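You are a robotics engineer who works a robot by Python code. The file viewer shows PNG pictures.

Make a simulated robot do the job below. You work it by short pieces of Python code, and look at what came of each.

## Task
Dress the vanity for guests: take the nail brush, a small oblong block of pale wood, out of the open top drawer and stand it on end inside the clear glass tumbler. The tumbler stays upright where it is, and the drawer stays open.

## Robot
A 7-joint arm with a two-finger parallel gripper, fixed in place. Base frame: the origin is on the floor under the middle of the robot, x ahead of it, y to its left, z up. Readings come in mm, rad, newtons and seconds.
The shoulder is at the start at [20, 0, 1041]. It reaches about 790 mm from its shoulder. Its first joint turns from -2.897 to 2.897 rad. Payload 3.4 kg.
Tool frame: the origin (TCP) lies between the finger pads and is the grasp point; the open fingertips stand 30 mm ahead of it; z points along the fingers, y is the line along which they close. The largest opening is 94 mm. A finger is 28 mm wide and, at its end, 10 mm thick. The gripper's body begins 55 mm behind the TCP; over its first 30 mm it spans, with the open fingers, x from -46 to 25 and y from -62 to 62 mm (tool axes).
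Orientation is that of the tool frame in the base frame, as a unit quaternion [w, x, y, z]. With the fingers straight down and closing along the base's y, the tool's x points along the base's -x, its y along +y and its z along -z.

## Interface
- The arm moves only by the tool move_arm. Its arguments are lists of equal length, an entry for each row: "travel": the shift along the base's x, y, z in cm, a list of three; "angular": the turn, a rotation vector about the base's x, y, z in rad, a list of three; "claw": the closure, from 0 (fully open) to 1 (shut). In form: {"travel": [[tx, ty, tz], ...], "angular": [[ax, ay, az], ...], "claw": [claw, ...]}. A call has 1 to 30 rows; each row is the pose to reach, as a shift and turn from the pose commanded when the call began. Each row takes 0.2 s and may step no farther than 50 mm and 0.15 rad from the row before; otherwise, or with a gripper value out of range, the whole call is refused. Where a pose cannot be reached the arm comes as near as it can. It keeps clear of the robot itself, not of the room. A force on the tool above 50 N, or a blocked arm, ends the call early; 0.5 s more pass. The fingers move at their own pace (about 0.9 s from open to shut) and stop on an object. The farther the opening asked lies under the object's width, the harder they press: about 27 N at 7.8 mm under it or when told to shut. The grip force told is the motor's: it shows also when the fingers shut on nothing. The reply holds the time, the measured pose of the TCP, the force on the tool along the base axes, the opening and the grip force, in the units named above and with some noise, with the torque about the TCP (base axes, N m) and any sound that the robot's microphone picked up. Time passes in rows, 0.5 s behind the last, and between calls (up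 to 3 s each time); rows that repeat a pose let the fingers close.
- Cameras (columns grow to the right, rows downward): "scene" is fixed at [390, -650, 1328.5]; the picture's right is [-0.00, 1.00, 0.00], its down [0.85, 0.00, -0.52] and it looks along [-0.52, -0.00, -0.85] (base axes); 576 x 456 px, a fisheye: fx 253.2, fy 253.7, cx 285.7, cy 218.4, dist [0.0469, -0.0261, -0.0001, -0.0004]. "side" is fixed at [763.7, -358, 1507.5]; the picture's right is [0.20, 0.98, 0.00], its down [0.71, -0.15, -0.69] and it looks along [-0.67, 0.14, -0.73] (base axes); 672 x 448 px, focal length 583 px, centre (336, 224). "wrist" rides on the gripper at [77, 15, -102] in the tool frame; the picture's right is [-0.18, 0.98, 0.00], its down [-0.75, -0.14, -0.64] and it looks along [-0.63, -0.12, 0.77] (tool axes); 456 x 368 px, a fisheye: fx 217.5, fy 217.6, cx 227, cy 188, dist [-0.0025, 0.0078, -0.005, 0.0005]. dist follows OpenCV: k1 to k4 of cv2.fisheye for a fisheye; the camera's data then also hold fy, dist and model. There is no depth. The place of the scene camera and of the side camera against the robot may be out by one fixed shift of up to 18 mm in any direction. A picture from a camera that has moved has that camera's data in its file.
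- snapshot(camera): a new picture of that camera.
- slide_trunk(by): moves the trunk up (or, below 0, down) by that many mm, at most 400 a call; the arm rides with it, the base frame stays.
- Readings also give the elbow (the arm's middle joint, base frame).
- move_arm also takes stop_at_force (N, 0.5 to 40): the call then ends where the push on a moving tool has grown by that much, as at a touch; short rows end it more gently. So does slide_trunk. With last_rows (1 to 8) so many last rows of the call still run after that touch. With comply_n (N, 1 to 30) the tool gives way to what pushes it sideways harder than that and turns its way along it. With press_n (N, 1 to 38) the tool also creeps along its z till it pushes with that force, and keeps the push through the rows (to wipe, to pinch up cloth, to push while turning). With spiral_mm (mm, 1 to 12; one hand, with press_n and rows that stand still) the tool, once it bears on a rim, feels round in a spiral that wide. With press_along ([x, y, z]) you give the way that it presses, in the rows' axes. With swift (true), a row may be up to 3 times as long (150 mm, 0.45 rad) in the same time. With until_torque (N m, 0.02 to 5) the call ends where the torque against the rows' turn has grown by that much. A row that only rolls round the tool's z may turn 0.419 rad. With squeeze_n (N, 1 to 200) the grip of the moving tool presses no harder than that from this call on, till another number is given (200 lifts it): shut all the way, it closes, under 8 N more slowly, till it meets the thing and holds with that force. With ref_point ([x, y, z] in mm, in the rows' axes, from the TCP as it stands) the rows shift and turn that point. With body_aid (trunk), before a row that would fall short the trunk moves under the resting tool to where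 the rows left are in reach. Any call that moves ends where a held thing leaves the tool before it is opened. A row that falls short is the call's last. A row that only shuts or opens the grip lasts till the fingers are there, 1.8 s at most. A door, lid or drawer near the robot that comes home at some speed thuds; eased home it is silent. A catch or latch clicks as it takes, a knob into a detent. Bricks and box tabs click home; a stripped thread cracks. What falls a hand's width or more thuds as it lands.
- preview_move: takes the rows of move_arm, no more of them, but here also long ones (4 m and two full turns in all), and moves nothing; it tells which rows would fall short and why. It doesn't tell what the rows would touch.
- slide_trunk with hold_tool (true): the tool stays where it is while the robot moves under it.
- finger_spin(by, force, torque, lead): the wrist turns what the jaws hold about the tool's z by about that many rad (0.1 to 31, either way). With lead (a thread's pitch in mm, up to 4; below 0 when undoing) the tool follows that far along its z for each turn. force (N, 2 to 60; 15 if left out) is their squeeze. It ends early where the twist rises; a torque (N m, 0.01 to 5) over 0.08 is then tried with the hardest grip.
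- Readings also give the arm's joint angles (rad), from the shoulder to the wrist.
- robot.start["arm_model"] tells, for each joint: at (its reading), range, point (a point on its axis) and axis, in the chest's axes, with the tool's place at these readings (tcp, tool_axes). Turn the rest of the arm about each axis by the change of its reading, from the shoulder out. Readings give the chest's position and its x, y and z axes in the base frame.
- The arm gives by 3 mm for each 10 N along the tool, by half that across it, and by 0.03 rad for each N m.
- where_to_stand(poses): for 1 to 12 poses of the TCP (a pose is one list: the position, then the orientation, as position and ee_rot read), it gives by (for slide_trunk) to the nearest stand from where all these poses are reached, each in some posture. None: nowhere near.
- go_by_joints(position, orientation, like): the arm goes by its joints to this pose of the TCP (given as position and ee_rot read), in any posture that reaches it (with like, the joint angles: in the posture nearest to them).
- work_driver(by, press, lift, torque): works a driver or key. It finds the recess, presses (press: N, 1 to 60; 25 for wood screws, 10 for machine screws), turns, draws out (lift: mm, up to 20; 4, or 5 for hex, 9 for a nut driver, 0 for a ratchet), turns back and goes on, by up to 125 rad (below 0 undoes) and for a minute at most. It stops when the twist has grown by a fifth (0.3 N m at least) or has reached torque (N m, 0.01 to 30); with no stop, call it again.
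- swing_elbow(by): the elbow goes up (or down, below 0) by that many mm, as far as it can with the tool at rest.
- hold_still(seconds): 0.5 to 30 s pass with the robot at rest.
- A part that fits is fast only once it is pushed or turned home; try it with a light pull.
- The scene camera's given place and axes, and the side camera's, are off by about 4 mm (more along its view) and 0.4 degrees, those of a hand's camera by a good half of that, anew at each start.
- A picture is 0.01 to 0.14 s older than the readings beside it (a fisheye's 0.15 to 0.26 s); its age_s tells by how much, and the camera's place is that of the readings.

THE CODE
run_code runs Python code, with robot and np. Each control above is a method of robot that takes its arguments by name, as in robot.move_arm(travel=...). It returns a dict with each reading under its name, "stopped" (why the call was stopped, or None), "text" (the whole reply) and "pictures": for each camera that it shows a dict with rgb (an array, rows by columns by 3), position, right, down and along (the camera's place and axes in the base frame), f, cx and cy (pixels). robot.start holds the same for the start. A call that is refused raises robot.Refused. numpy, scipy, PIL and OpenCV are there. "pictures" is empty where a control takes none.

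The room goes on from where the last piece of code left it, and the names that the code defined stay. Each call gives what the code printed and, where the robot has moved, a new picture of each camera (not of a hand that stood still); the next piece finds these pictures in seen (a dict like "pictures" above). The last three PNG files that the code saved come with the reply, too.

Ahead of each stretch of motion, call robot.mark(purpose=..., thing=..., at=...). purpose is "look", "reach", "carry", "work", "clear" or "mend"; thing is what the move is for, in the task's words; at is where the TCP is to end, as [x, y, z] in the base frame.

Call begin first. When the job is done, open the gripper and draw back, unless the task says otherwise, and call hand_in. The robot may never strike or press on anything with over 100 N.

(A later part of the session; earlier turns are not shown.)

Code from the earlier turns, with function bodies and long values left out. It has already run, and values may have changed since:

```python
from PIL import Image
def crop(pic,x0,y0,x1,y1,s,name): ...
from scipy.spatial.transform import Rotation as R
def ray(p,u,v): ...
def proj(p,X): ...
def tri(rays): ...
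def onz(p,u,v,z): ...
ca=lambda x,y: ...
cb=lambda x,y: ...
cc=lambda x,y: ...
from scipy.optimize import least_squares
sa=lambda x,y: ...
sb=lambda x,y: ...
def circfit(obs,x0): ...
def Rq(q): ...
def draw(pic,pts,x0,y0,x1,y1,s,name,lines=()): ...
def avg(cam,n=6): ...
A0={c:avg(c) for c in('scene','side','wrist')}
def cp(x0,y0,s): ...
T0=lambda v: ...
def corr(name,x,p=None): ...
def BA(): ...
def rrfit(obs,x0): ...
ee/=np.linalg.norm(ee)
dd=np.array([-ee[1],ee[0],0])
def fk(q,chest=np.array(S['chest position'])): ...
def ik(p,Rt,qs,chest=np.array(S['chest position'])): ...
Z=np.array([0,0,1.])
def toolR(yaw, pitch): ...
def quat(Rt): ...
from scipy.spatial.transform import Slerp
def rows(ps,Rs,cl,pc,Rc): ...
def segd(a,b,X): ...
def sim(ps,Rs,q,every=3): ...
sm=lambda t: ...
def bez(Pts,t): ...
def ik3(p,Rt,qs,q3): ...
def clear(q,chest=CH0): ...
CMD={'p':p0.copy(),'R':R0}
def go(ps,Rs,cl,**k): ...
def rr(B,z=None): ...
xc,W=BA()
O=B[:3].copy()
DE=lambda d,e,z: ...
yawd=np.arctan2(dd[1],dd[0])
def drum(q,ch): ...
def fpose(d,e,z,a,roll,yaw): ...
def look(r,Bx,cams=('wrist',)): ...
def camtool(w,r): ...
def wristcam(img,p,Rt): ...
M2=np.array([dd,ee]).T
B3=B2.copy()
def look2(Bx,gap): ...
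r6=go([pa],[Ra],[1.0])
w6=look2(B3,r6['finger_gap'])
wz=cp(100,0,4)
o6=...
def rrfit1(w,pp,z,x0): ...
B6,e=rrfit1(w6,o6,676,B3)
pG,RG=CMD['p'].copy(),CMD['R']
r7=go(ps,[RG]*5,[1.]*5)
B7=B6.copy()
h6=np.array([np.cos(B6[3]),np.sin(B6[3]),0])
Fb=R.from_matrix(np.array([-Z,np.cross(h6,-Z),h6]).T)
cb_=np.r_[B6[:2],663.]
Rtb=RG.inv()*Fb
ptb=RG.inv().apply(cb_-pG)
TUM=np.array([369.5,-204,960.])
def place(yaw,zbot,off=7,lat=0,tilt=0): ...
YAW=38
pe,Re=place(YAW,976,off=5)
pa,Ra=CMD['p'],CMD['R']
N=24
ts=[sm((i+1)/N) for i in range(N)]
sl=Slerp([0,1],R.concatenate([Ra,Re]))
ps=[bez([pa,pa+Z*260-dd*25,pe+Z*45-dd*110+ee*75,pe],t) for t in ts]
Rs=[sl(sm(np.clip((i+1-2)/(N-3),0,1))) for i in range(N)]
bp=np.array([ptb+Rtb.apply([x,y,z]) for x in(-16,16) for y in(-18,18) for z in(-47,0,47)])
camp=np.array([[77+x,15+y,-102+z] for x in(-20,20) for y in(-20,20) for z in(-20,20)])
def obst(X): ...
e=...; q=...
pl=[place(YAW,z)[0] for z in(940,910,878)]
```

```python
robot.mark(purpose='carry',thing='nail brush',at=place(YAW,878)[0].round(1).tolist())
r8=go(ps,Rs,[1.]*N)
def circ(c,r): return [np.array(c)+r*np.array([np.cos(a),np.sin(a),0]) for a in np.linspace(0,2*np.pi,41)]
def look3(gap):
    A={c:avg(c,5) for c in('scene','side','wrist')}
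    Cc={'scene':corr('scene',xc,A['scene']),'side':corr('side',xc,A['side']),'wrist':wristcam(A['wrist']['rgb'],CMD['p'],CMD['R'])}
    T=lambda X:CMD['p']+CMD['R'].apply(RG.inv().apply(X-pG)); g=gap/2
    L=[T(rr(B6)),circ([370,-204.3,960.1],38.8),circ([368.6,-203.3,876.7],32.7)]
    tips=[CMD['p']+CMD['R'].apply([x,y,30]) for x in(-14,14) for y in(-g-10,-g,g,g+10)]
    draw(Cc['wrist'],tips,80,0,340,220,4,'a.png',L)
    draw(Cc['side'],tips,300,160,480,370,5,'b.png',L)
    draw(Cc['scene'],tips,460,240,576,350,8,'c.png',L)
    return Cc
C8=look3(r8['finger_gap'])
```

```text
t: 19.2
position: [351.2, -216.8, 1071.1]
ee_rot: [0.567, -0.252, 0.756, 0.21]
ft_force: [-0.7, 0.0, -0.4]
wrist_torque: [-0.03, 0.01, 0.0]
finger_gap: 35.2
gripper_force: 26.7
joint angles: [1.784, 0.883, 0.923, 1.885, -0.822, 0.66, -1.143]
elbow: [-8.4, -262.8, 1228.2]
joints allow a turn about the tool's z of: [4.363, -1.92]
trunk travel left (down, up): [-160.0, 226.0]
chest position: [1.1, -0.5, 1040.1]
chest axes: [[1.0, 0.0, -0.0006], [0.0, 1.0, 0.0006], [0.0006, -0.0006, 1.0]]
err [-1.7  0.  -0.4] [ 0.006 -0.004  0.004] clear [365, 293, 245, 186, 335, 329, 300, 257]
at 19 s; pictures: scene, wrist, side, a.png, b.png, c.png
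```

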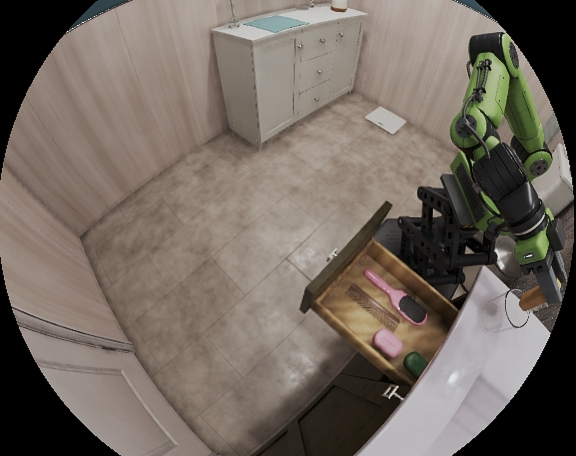

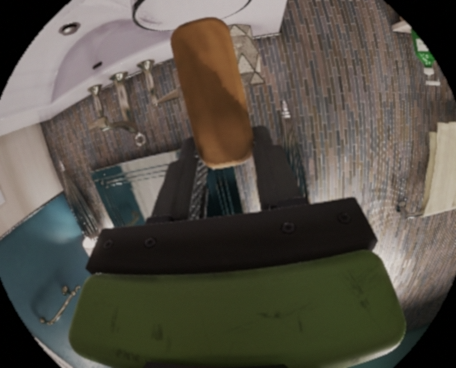

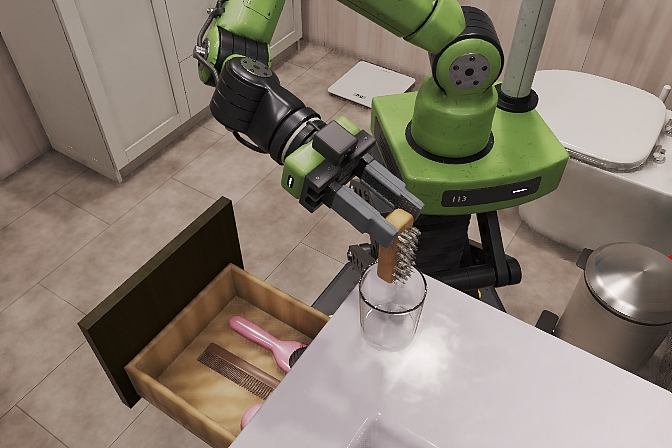

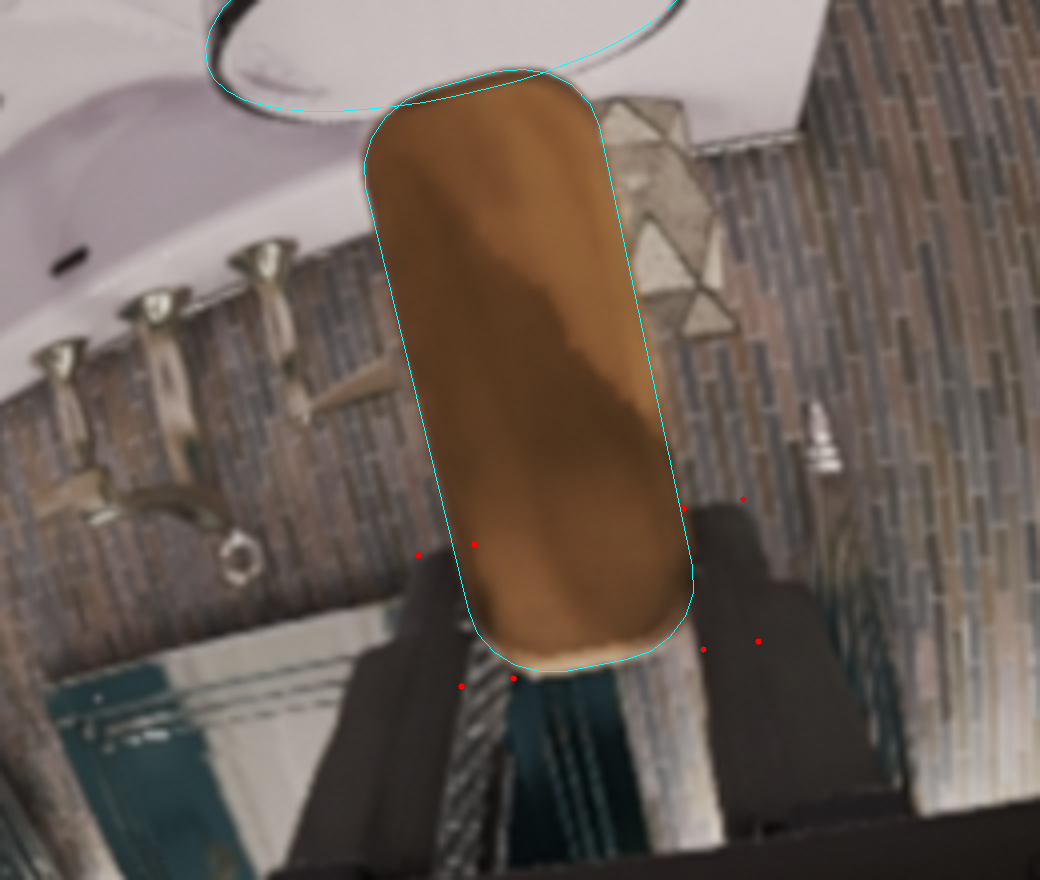

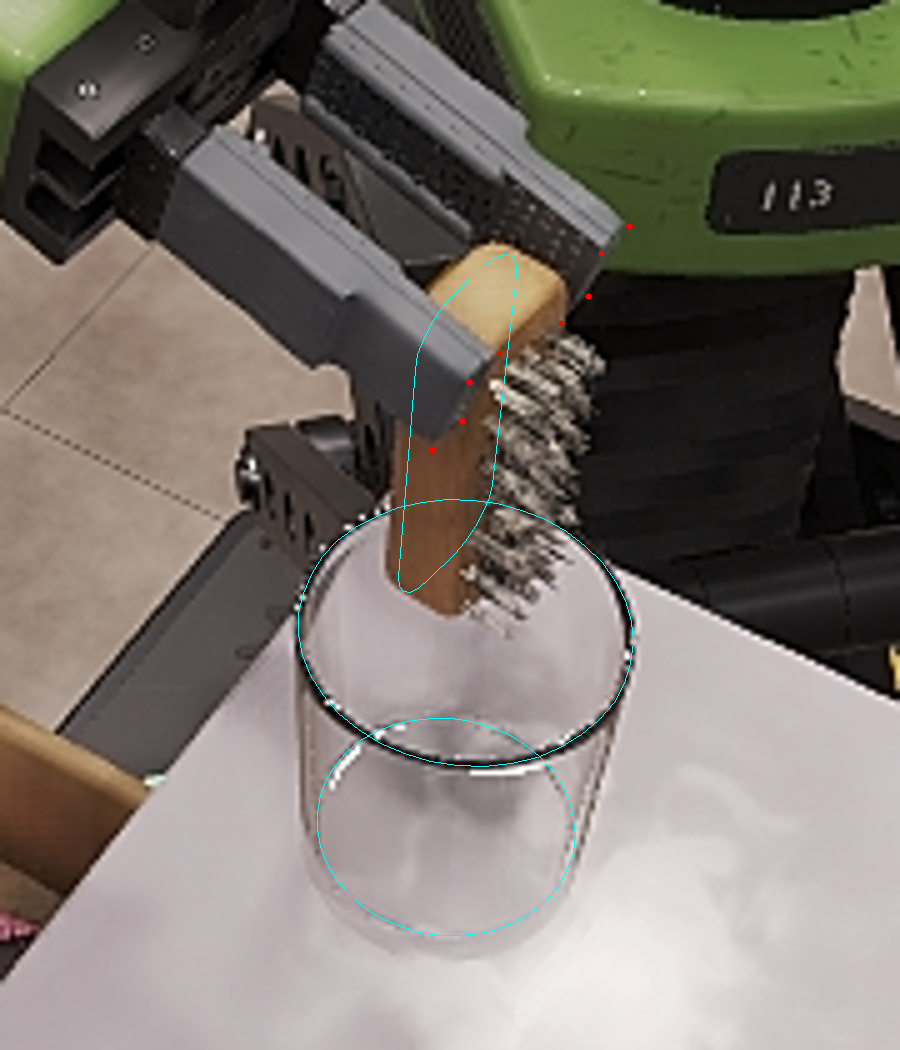

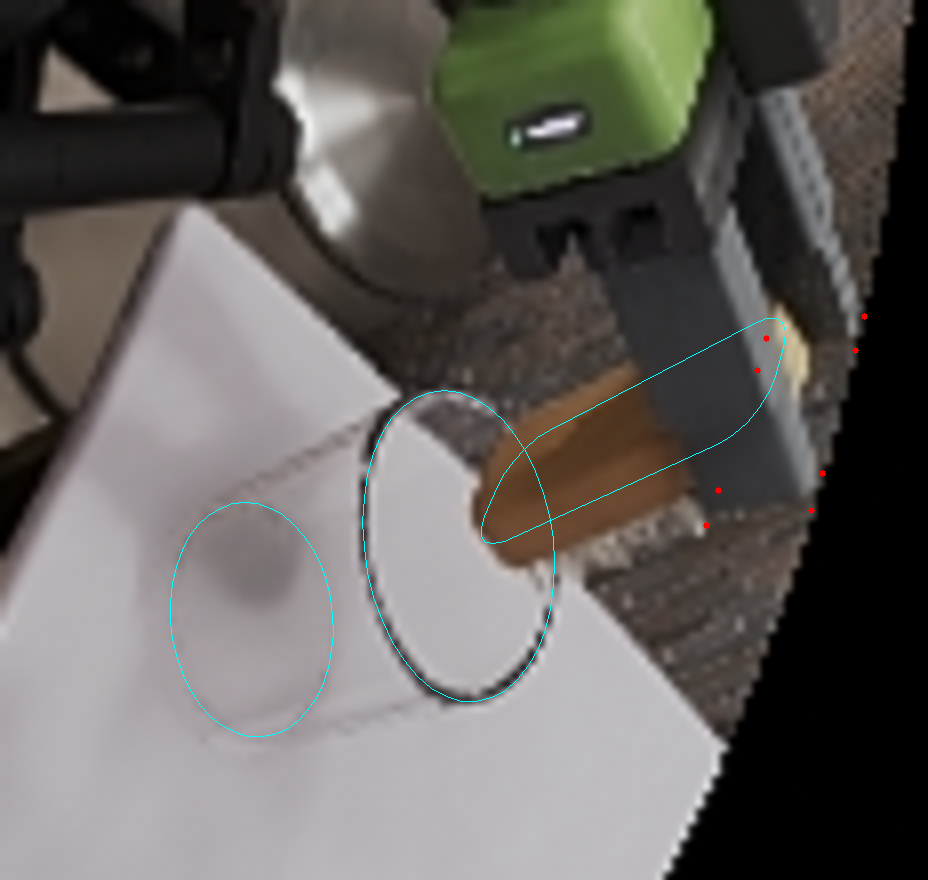

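```python
N=8; PR=[]
for i in range(N):
    t=sm((i+1)/N); PR.append(place(YAW,976+(887-976)*t,off=5+7.8*t,lat=1.0*t,tilt=5*t))
robot.mark(purpose='carry',thing='nail brush',at=place(YAW,877,12.8,1,5)[0].round(1).tolist())
r9=go([a for a,b in PR],[b for a,b in PR],[1.]*N)
C9=look3(r9['finger_gap'])
```

```text
t: 21.2
position: [361.4, -207.4, 984.8]
ee_rot: [0.532, -0.26, 0.78, 0.2]
ft_force: [-0.1, 0.5, -0.1]
wrist_torque: [0.02, 0.02, 0.02]
finger_gap: 35.2
gripper_force: 27.4
joint angles: [1.655, 0.958, 0.756, 1.953, -0.707, 0.56, -1.375]
elbow: [22.6, -277.3, 1203.6]
joints allow a turn about the tool's z of: [4.538, -1.571]
trunk travel left (down, up): [-160.0, 226.0]
chest position: [1.2, -0.6, 1040.1]
chest axes: [[1.0, 0.0, -0.0007], [0.0, 1.0, 0.0007], [0.0007, -0.0007, 1.0]]
err [-0.4  1.2  0.2] [ 0.008 -0.     0.007] clear [353, 250, 188, 120, 330, 277, 232, 181]
at 21 s; pictures: scene, wrist, side, a.png, b.png, c.png
```

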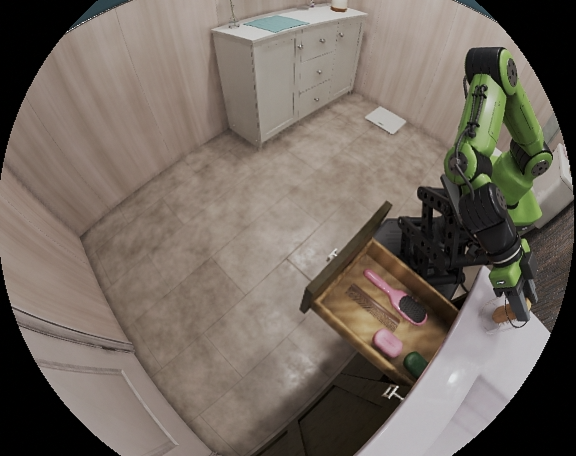

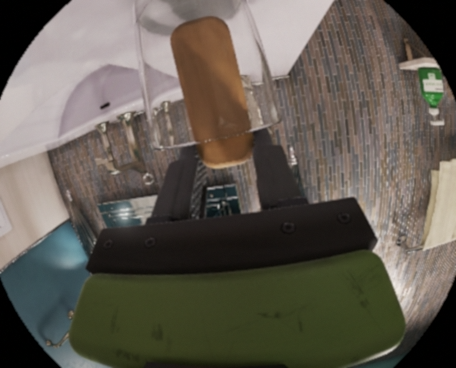

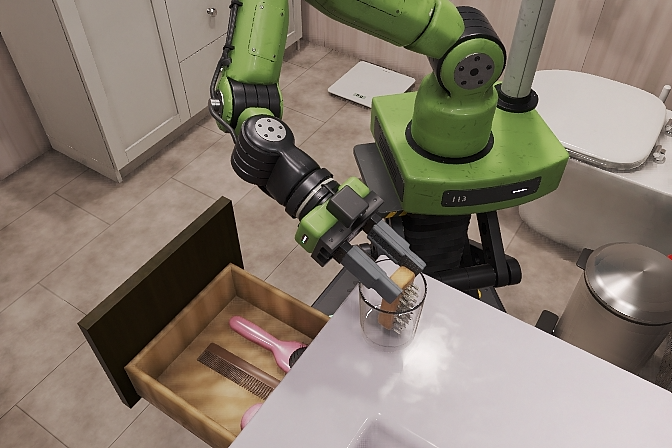

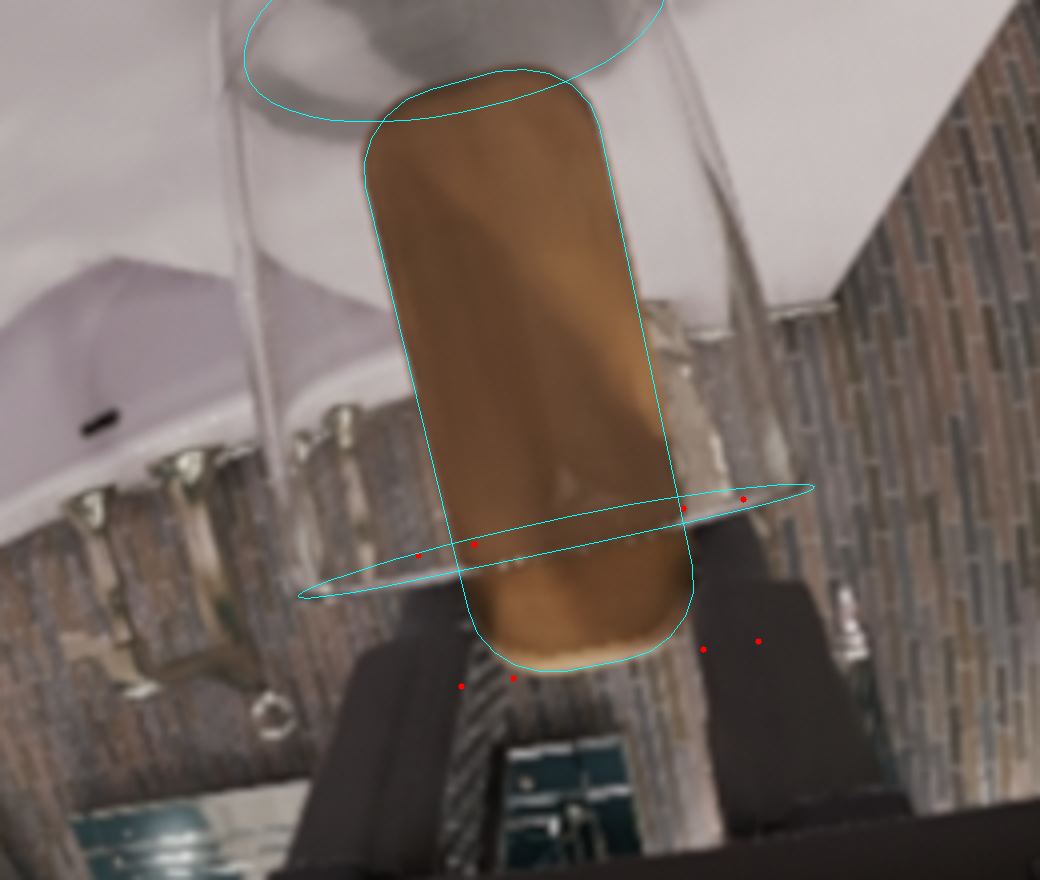

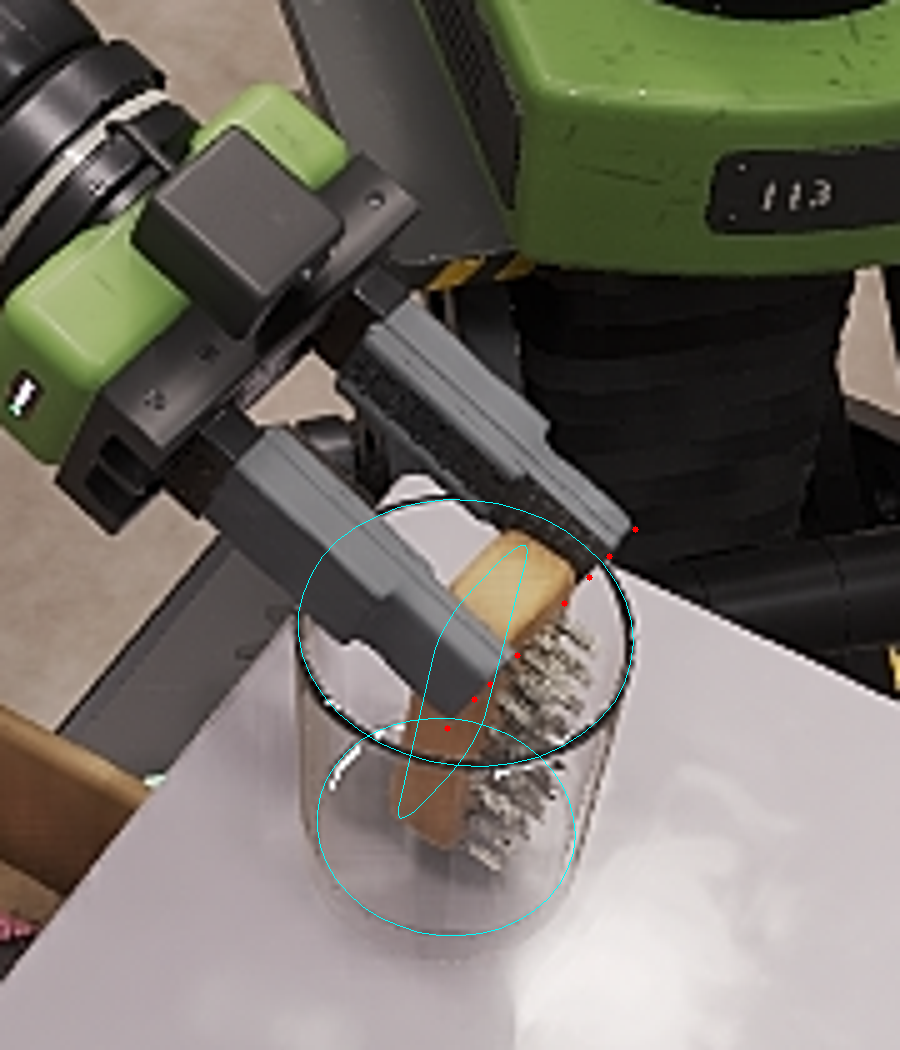

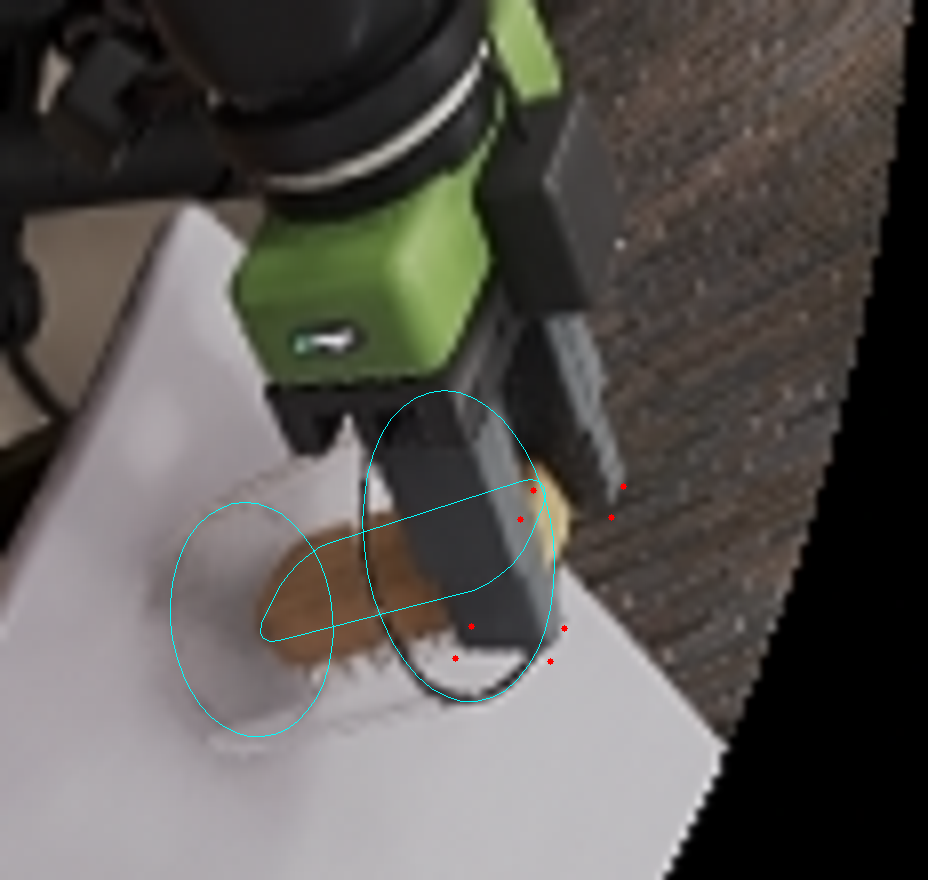

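```python
zz=[884,881,879,877.5,876,874.7,873.5]
PR=[place(YAW,z,off=13,lat=.3,tilt=5) for z in zz]
pprev=CMD['p'].copy()
r10=go([a for a,b in PR],[b for a,b in PR],[1.]*len(zz),stop_at_force=2.5)
print([a.round(1) for a,b in PR])
if r10['stopped']:
    CMD['p']=np.r_[PR[-1][0][:2],r10['position'][2]]; CMD['R']=PR[-1][1]
C10=look3(r10['finger_gap'])
```

```text
t: 22.6
position: [361.5, -208.5, 979.7]
ee_rot: [0.534, -0.261, 0.779, 0.2]
ft_force: [1.3, -0.1, 0.6]
wrist_torque: [-0.02, -0.07, 0.01]
finger_gap: 35.2
gripper_force: 27.0
joint angles: [1.649, 0.97, 0.744, 1.955, -0.703, 0.553, -1.395]
elbow: [20.4, -282.7, 1200.5]
joints allow a turn about the tool's z of: [4.538, -1.571]
trunk travel left (down, up): [-160.0, 226.0]
chest position: [1.2, -0.6, 1040.1]
chest axes: [[1.0, 0.0, -0.0006], [0.0, 1.0, 0.0007], [0.0006, -0.0007, 1.0]]
stopped in row 4: the force on the tool changed by as much as was asked; the commanded pose now lies on the row's line, as far along as the tool got
err [-0.9  0.5  8.6] [ 0.008 -0.005  0.008] clear [352, 247, 185, 116, 329, 273, 227, 175]
[array([ 362.4, -209. ,  981.6]), array([ 362.4, -209. ,  978.6]), array([ 362.4, -209. ,  976.6]), array([ 362.4, -209. ,  975.1]), array([ 362.4, -209. ,  973.6]), array([ 362.4, -209. ,  972.3]), array([ 362.4, -209. ,  971.1])]
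at 23 s; pictures: scene, wrist, side, a.png, b.png, c.png
```

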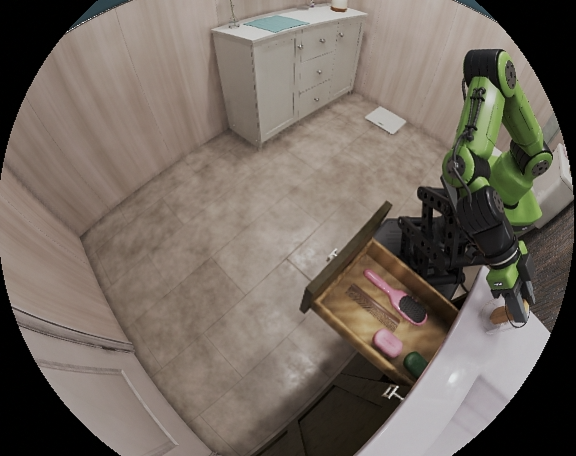

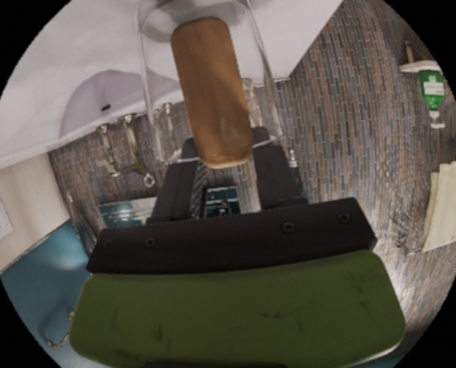

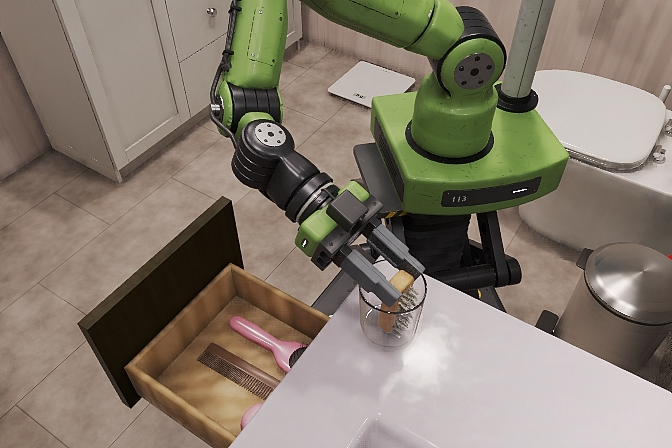

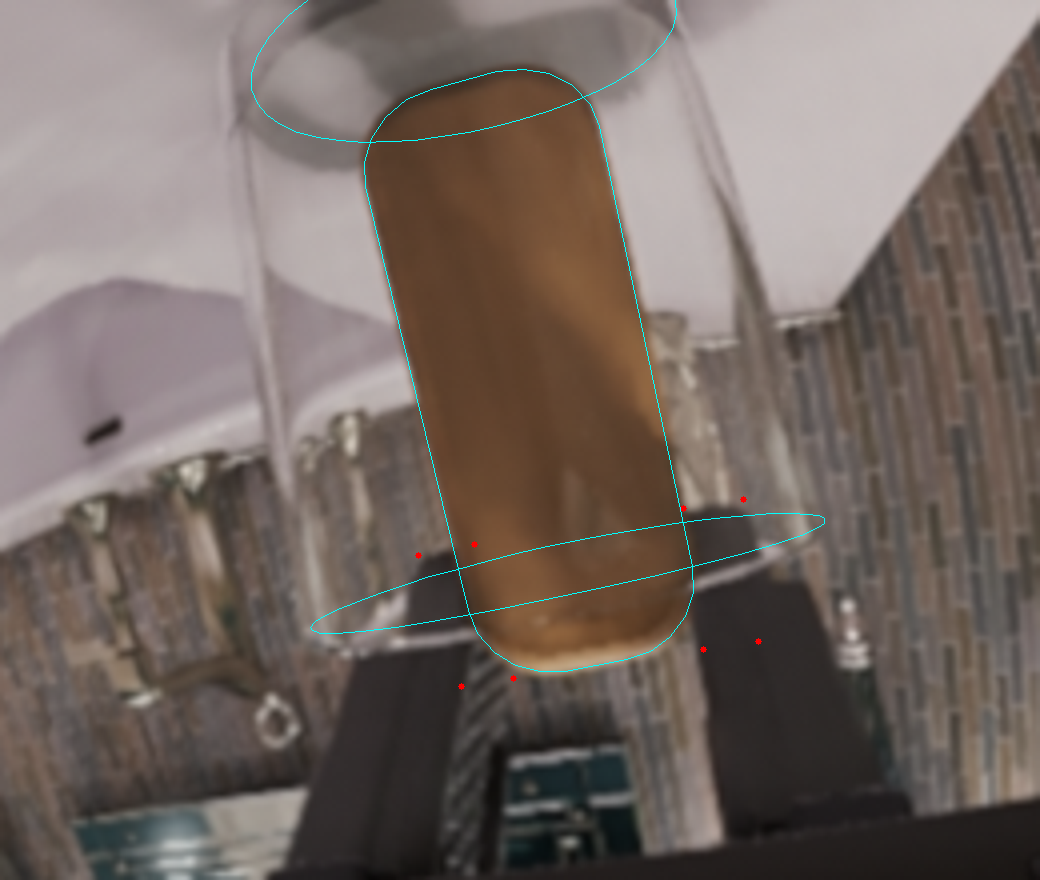

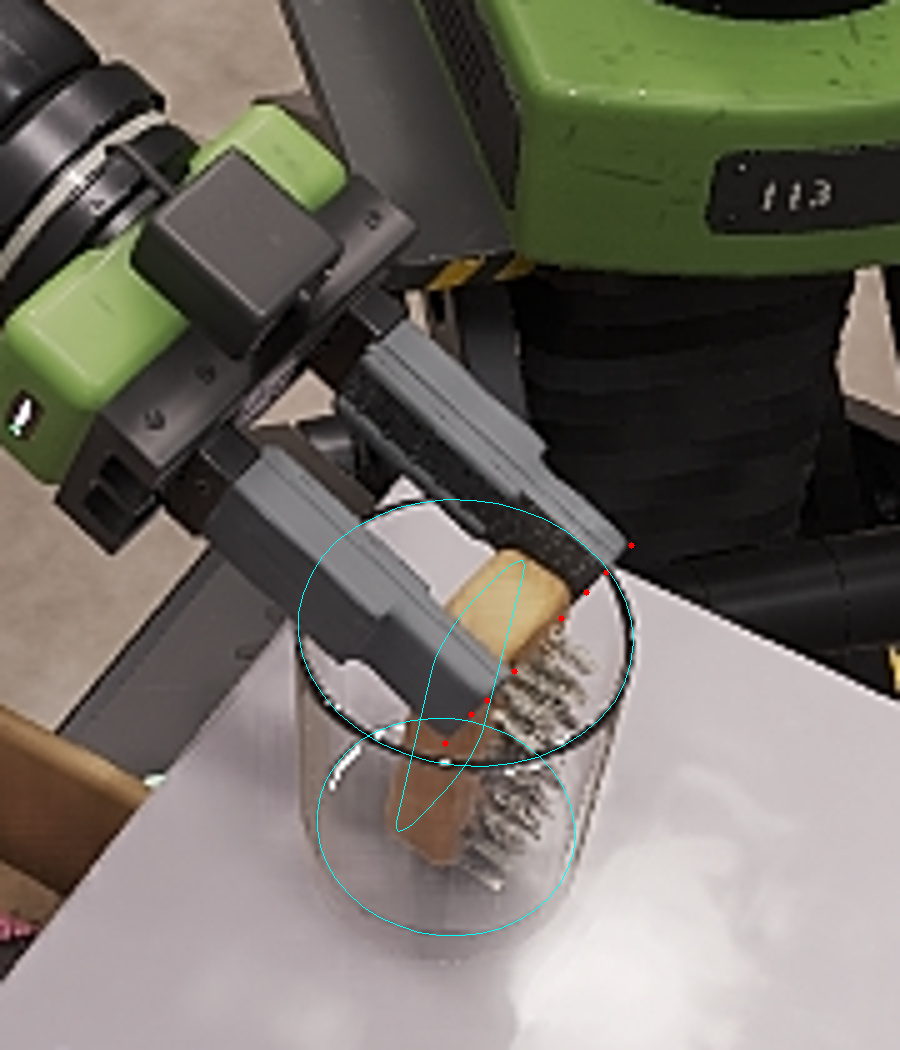

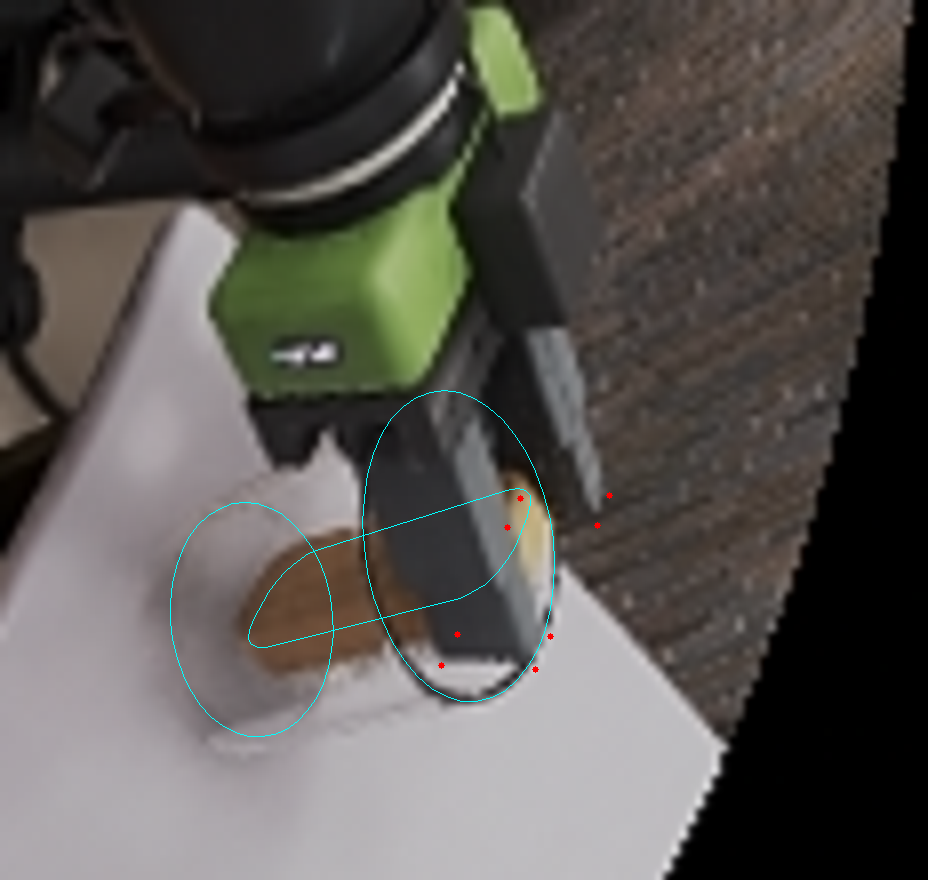

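```python
pa,Ra=CMD['p'].copy(),CMD['R']
hY=np.array([np.cos(np.radians(YAW)),np.sin(np.radians(YAW)),0])
pend=pa+Z*110-hY*100
robot.mark(purpose='clear',thing='nail brush',at=pend.round(1).tolist())
r11=go([pa+Z*.8],[Ra],[.55])
C11=look3(r11['finger_gap'])
```

```text
t: 23.6
position: [361.3, -209.6, 978.7]
ee_rot: [0.534, -0.26, 0.779, 0.2]
ft_force: [0.6, 0.6, 0.3]
wrist_torque: [-0.01, -0.03, -0.04]
finger_gap: 42.1
gripper_force: 0.1
joint angles: [1.649, 0.97, 0.745, 1.951, -0.705, 0.557, -1.391]
elbow: [20.4, -282.7, 1200.5]
joints allow a turn about the tool's z of: [4.538, -1.571]
trunk travel left (down, up): [-160.0, 226.0]
chest position: [1.2, -0.6, 1040.1]
chest axes: [[1.0, 0.0, -0.0007], [0.0, 1.0, 0.0008], [0.0007, -0.0008, 1.0]]
err [-1.1 -0.6 -1.8] [ 0.009 -0.005  0.007] clear [352, 248, 185, 117, 329, 274, 227, 175]
at 24 s; pictures: scene, wrist, side, a.png, b.png, c.png
```

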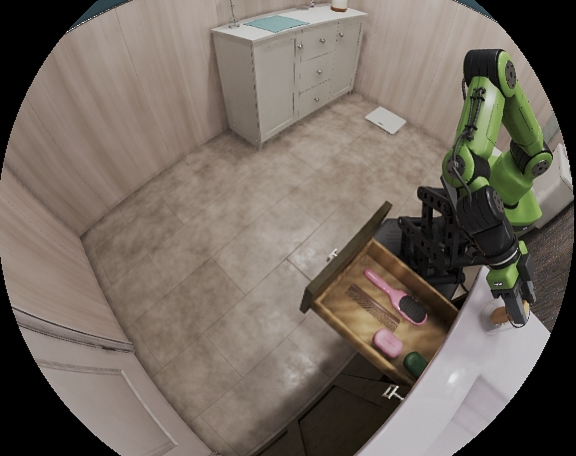

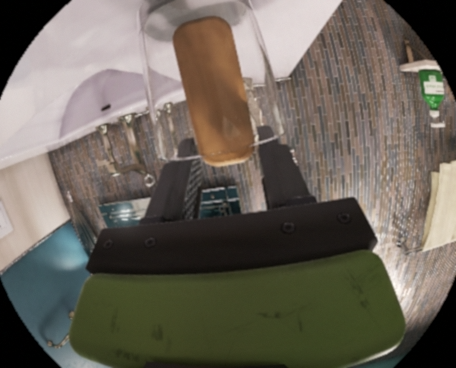

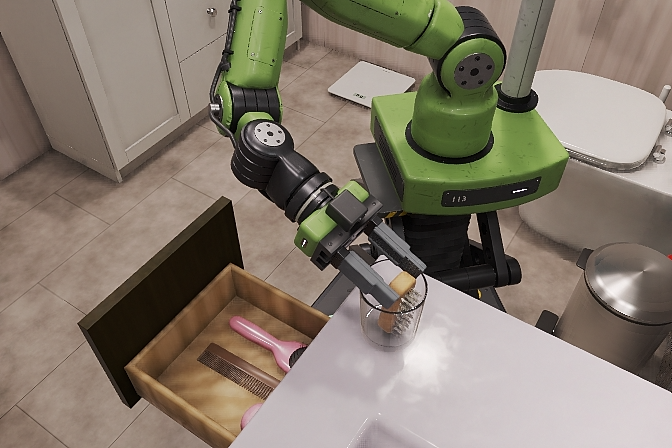

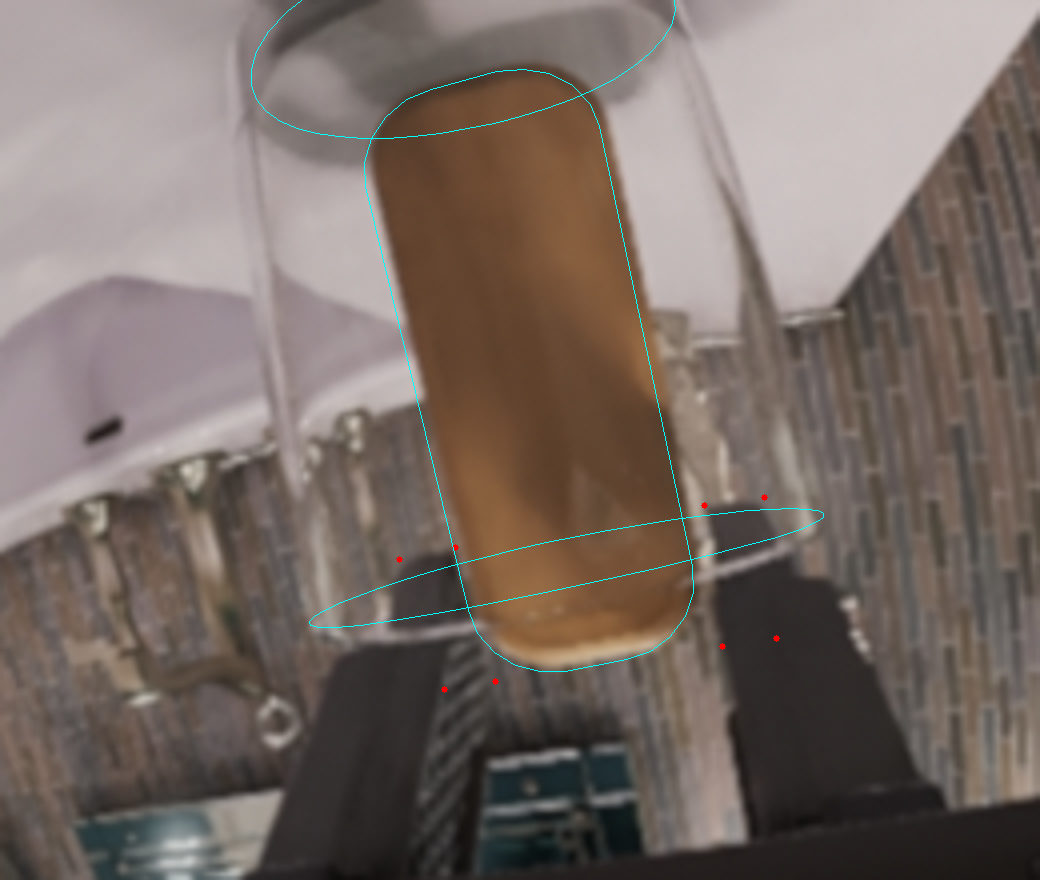

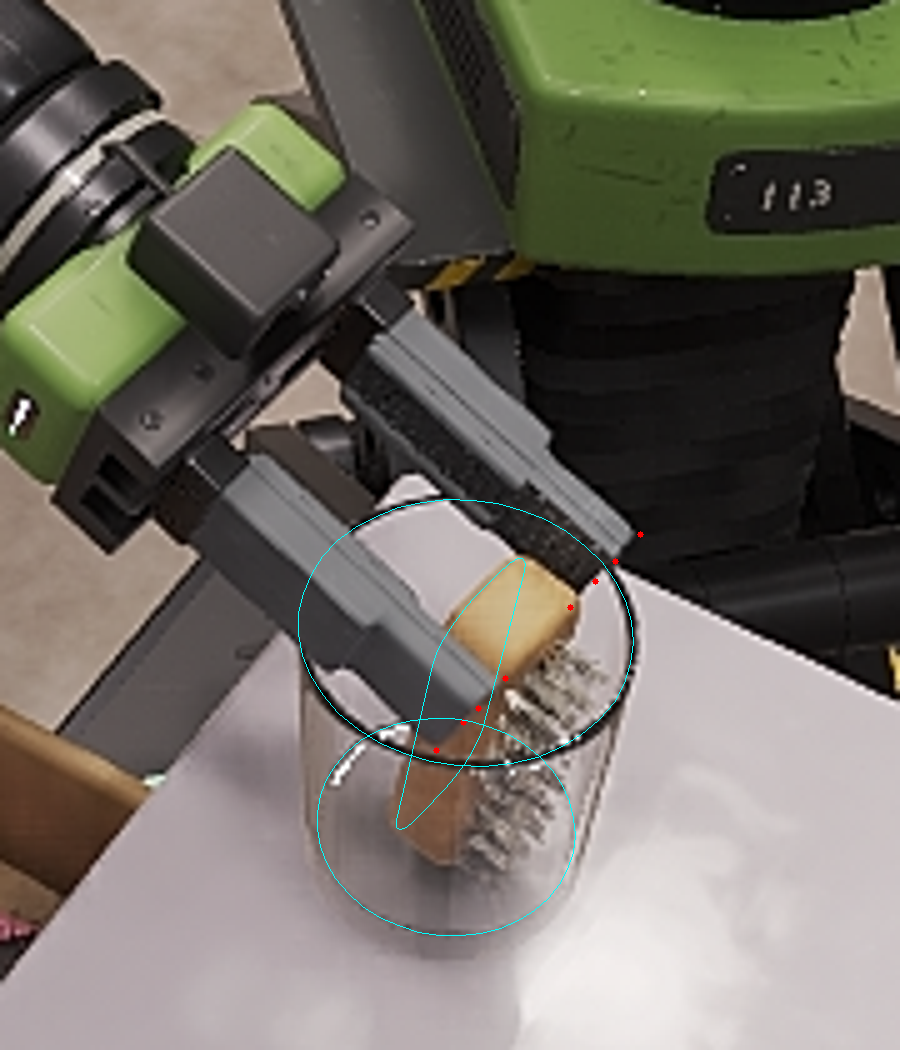

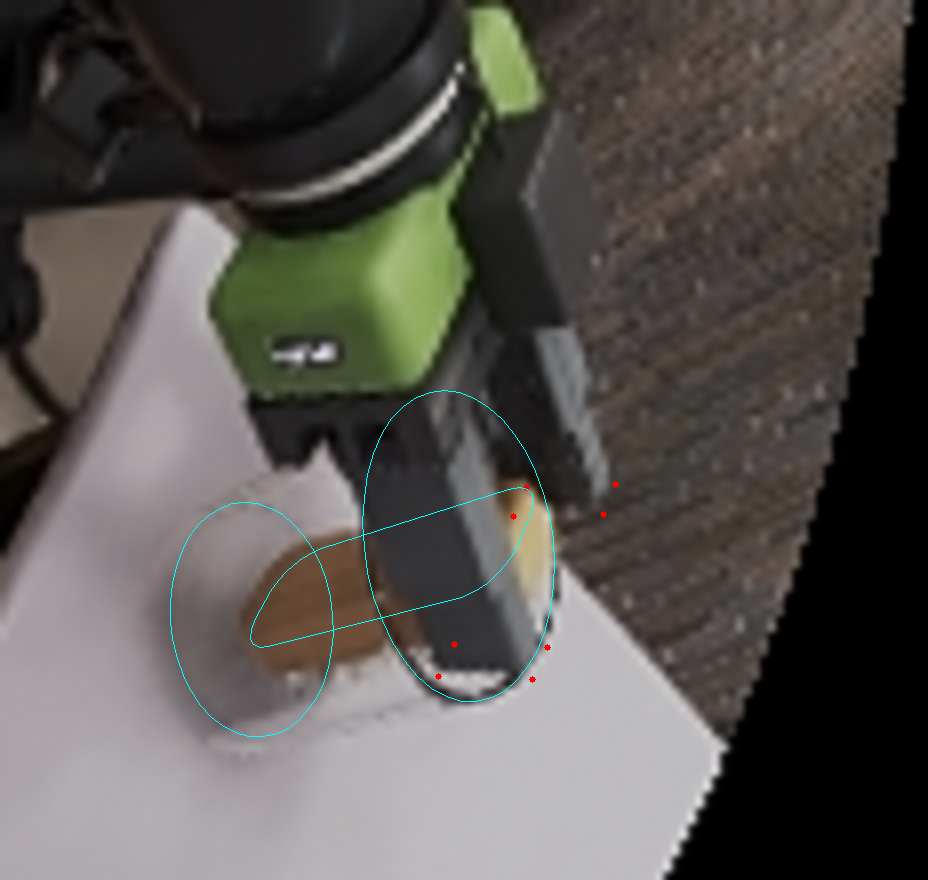

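```python
pa=CMD['p'].copy(); N=9
ps=[bez([pa,pa+Z*55-hY*8,pend],sm((i+1)/N)) for i in range(N)]
cl=[.55,.55,.55,.42,.28,.14,0,0,0]
robot.mark(purpose='clear',thing='nail brush',at=pend.round(1).tolist())
r12=go(ps,[Ra]*N,cl)
F={c:corr(c,xc,avg(c,5)) for c in('side','scene')}
L=[circ([370,-204.3,960.1],38.8),circ([368.6,-203.3,876.7],32.7)]
draw(F['side'],[],330,235,460,370,7,'a.png',L)
draw(F['scene'],[],460,255,550,345,10,'b.png',L)
Image.fromarray(np.hstack([A0['scene']['rgb'][190:420,290:560],F['scene']['rgb'][190:420,290:560]]).astype(np.uint8)).resize((1350,575),Image.BICUBIC).save('c.png')
```

```text
t: 26.3
position: [282.0, -269.7, 1088.5]
ee_rot: [0.535, -0.259, 0.78, 0.198]
ft_force: [1.1, 0.4, 0.7]
wrist_torque: [-0.03, -0.04, -0.01]
finger_gap: 94.0
gripper_force: 0.2
joint angles: [1.941, 0.883, 0.925, 1.705, -0.953, 0.946, -0.995]
elbow: [-48.2, -256.5, 1231.8]
joints allow a turn about the tool's z of: [4.538, -2.094]
trunk travel left (down, up): [-160.0, 226.0]
chest position: [0.7, -0.6, 1040.1]
chest axes: [[1.0, 0.0, -0.0002], [0.0, 1.0, 0.0008], [0.0002, -0.0008, 1.0]]
err [-1.6  0.9 -1.2] [ 0.007 -0.006  0.002] clear [372, 367, 329, 263, 336, 392, 373, 317]
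at 26 s; pictures: scene, wrist, side, a.png, b.png, c.png
```

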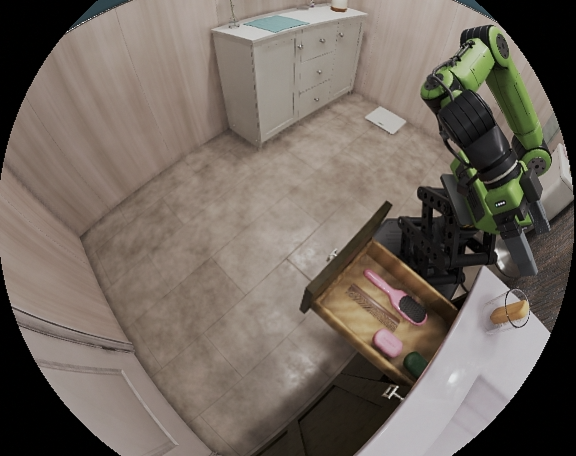

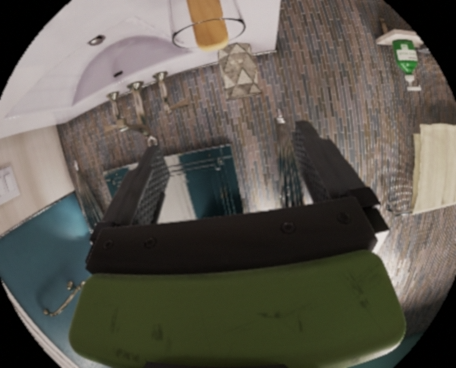

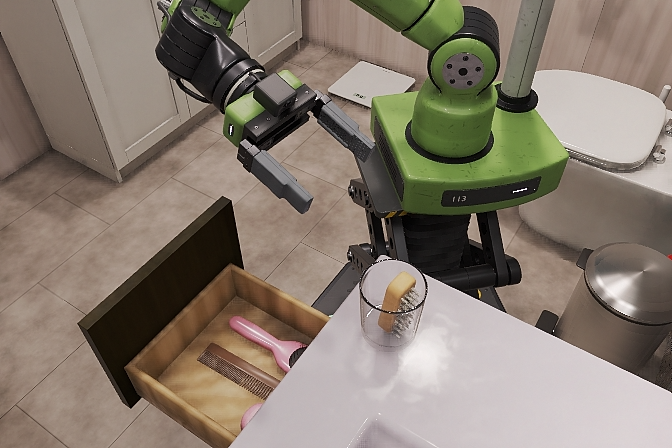

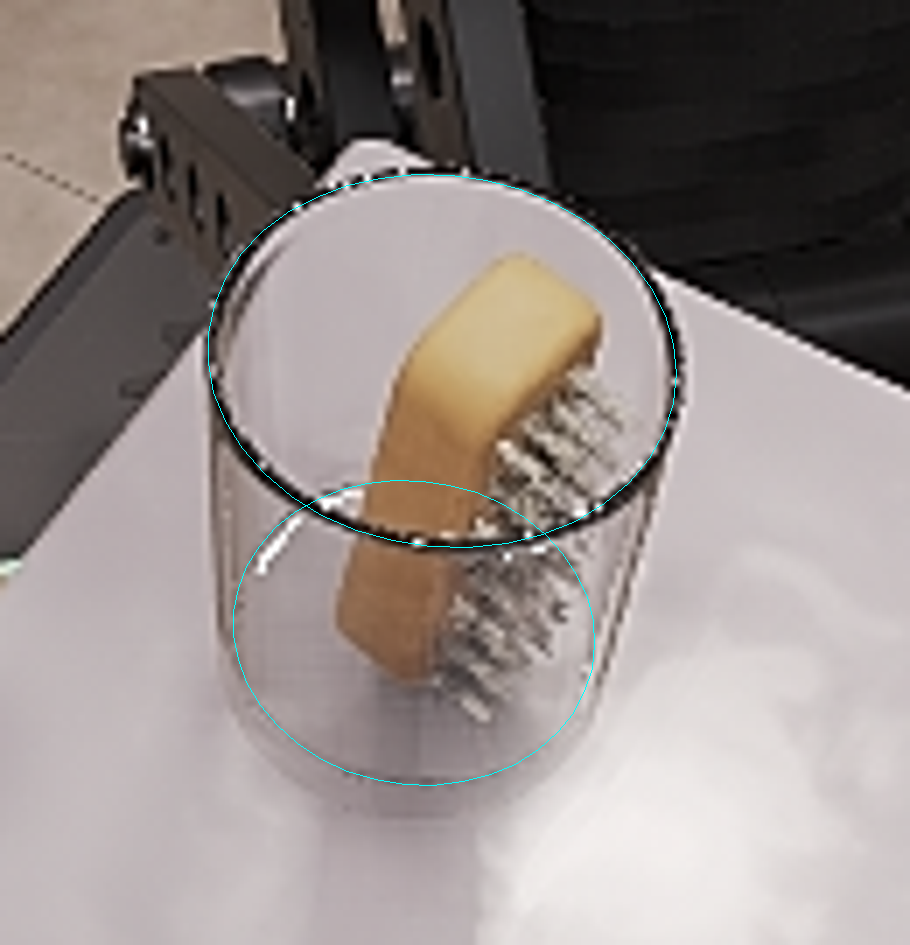

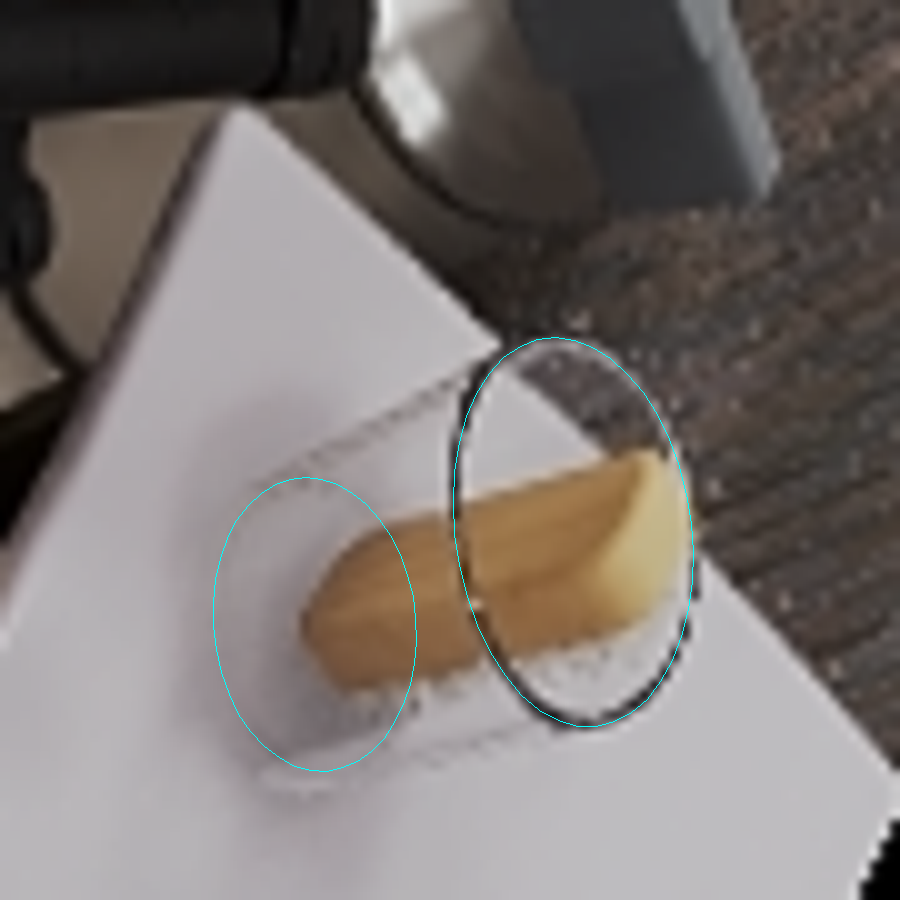

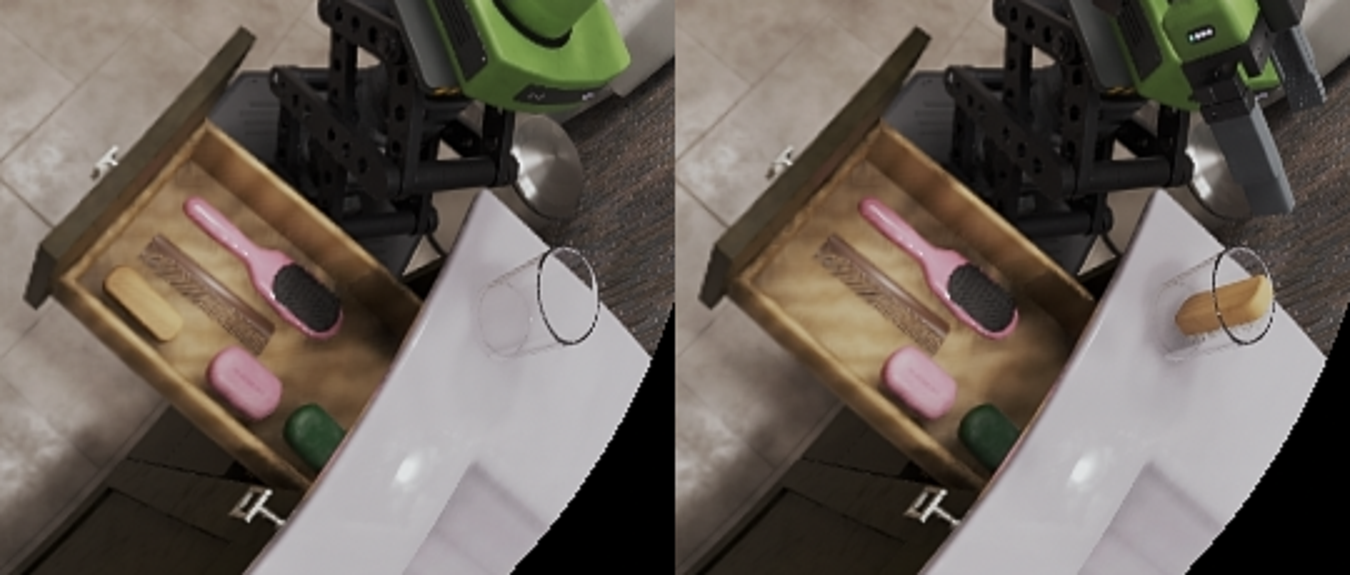

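Request:
hand_in()

```text
Handed in.
```

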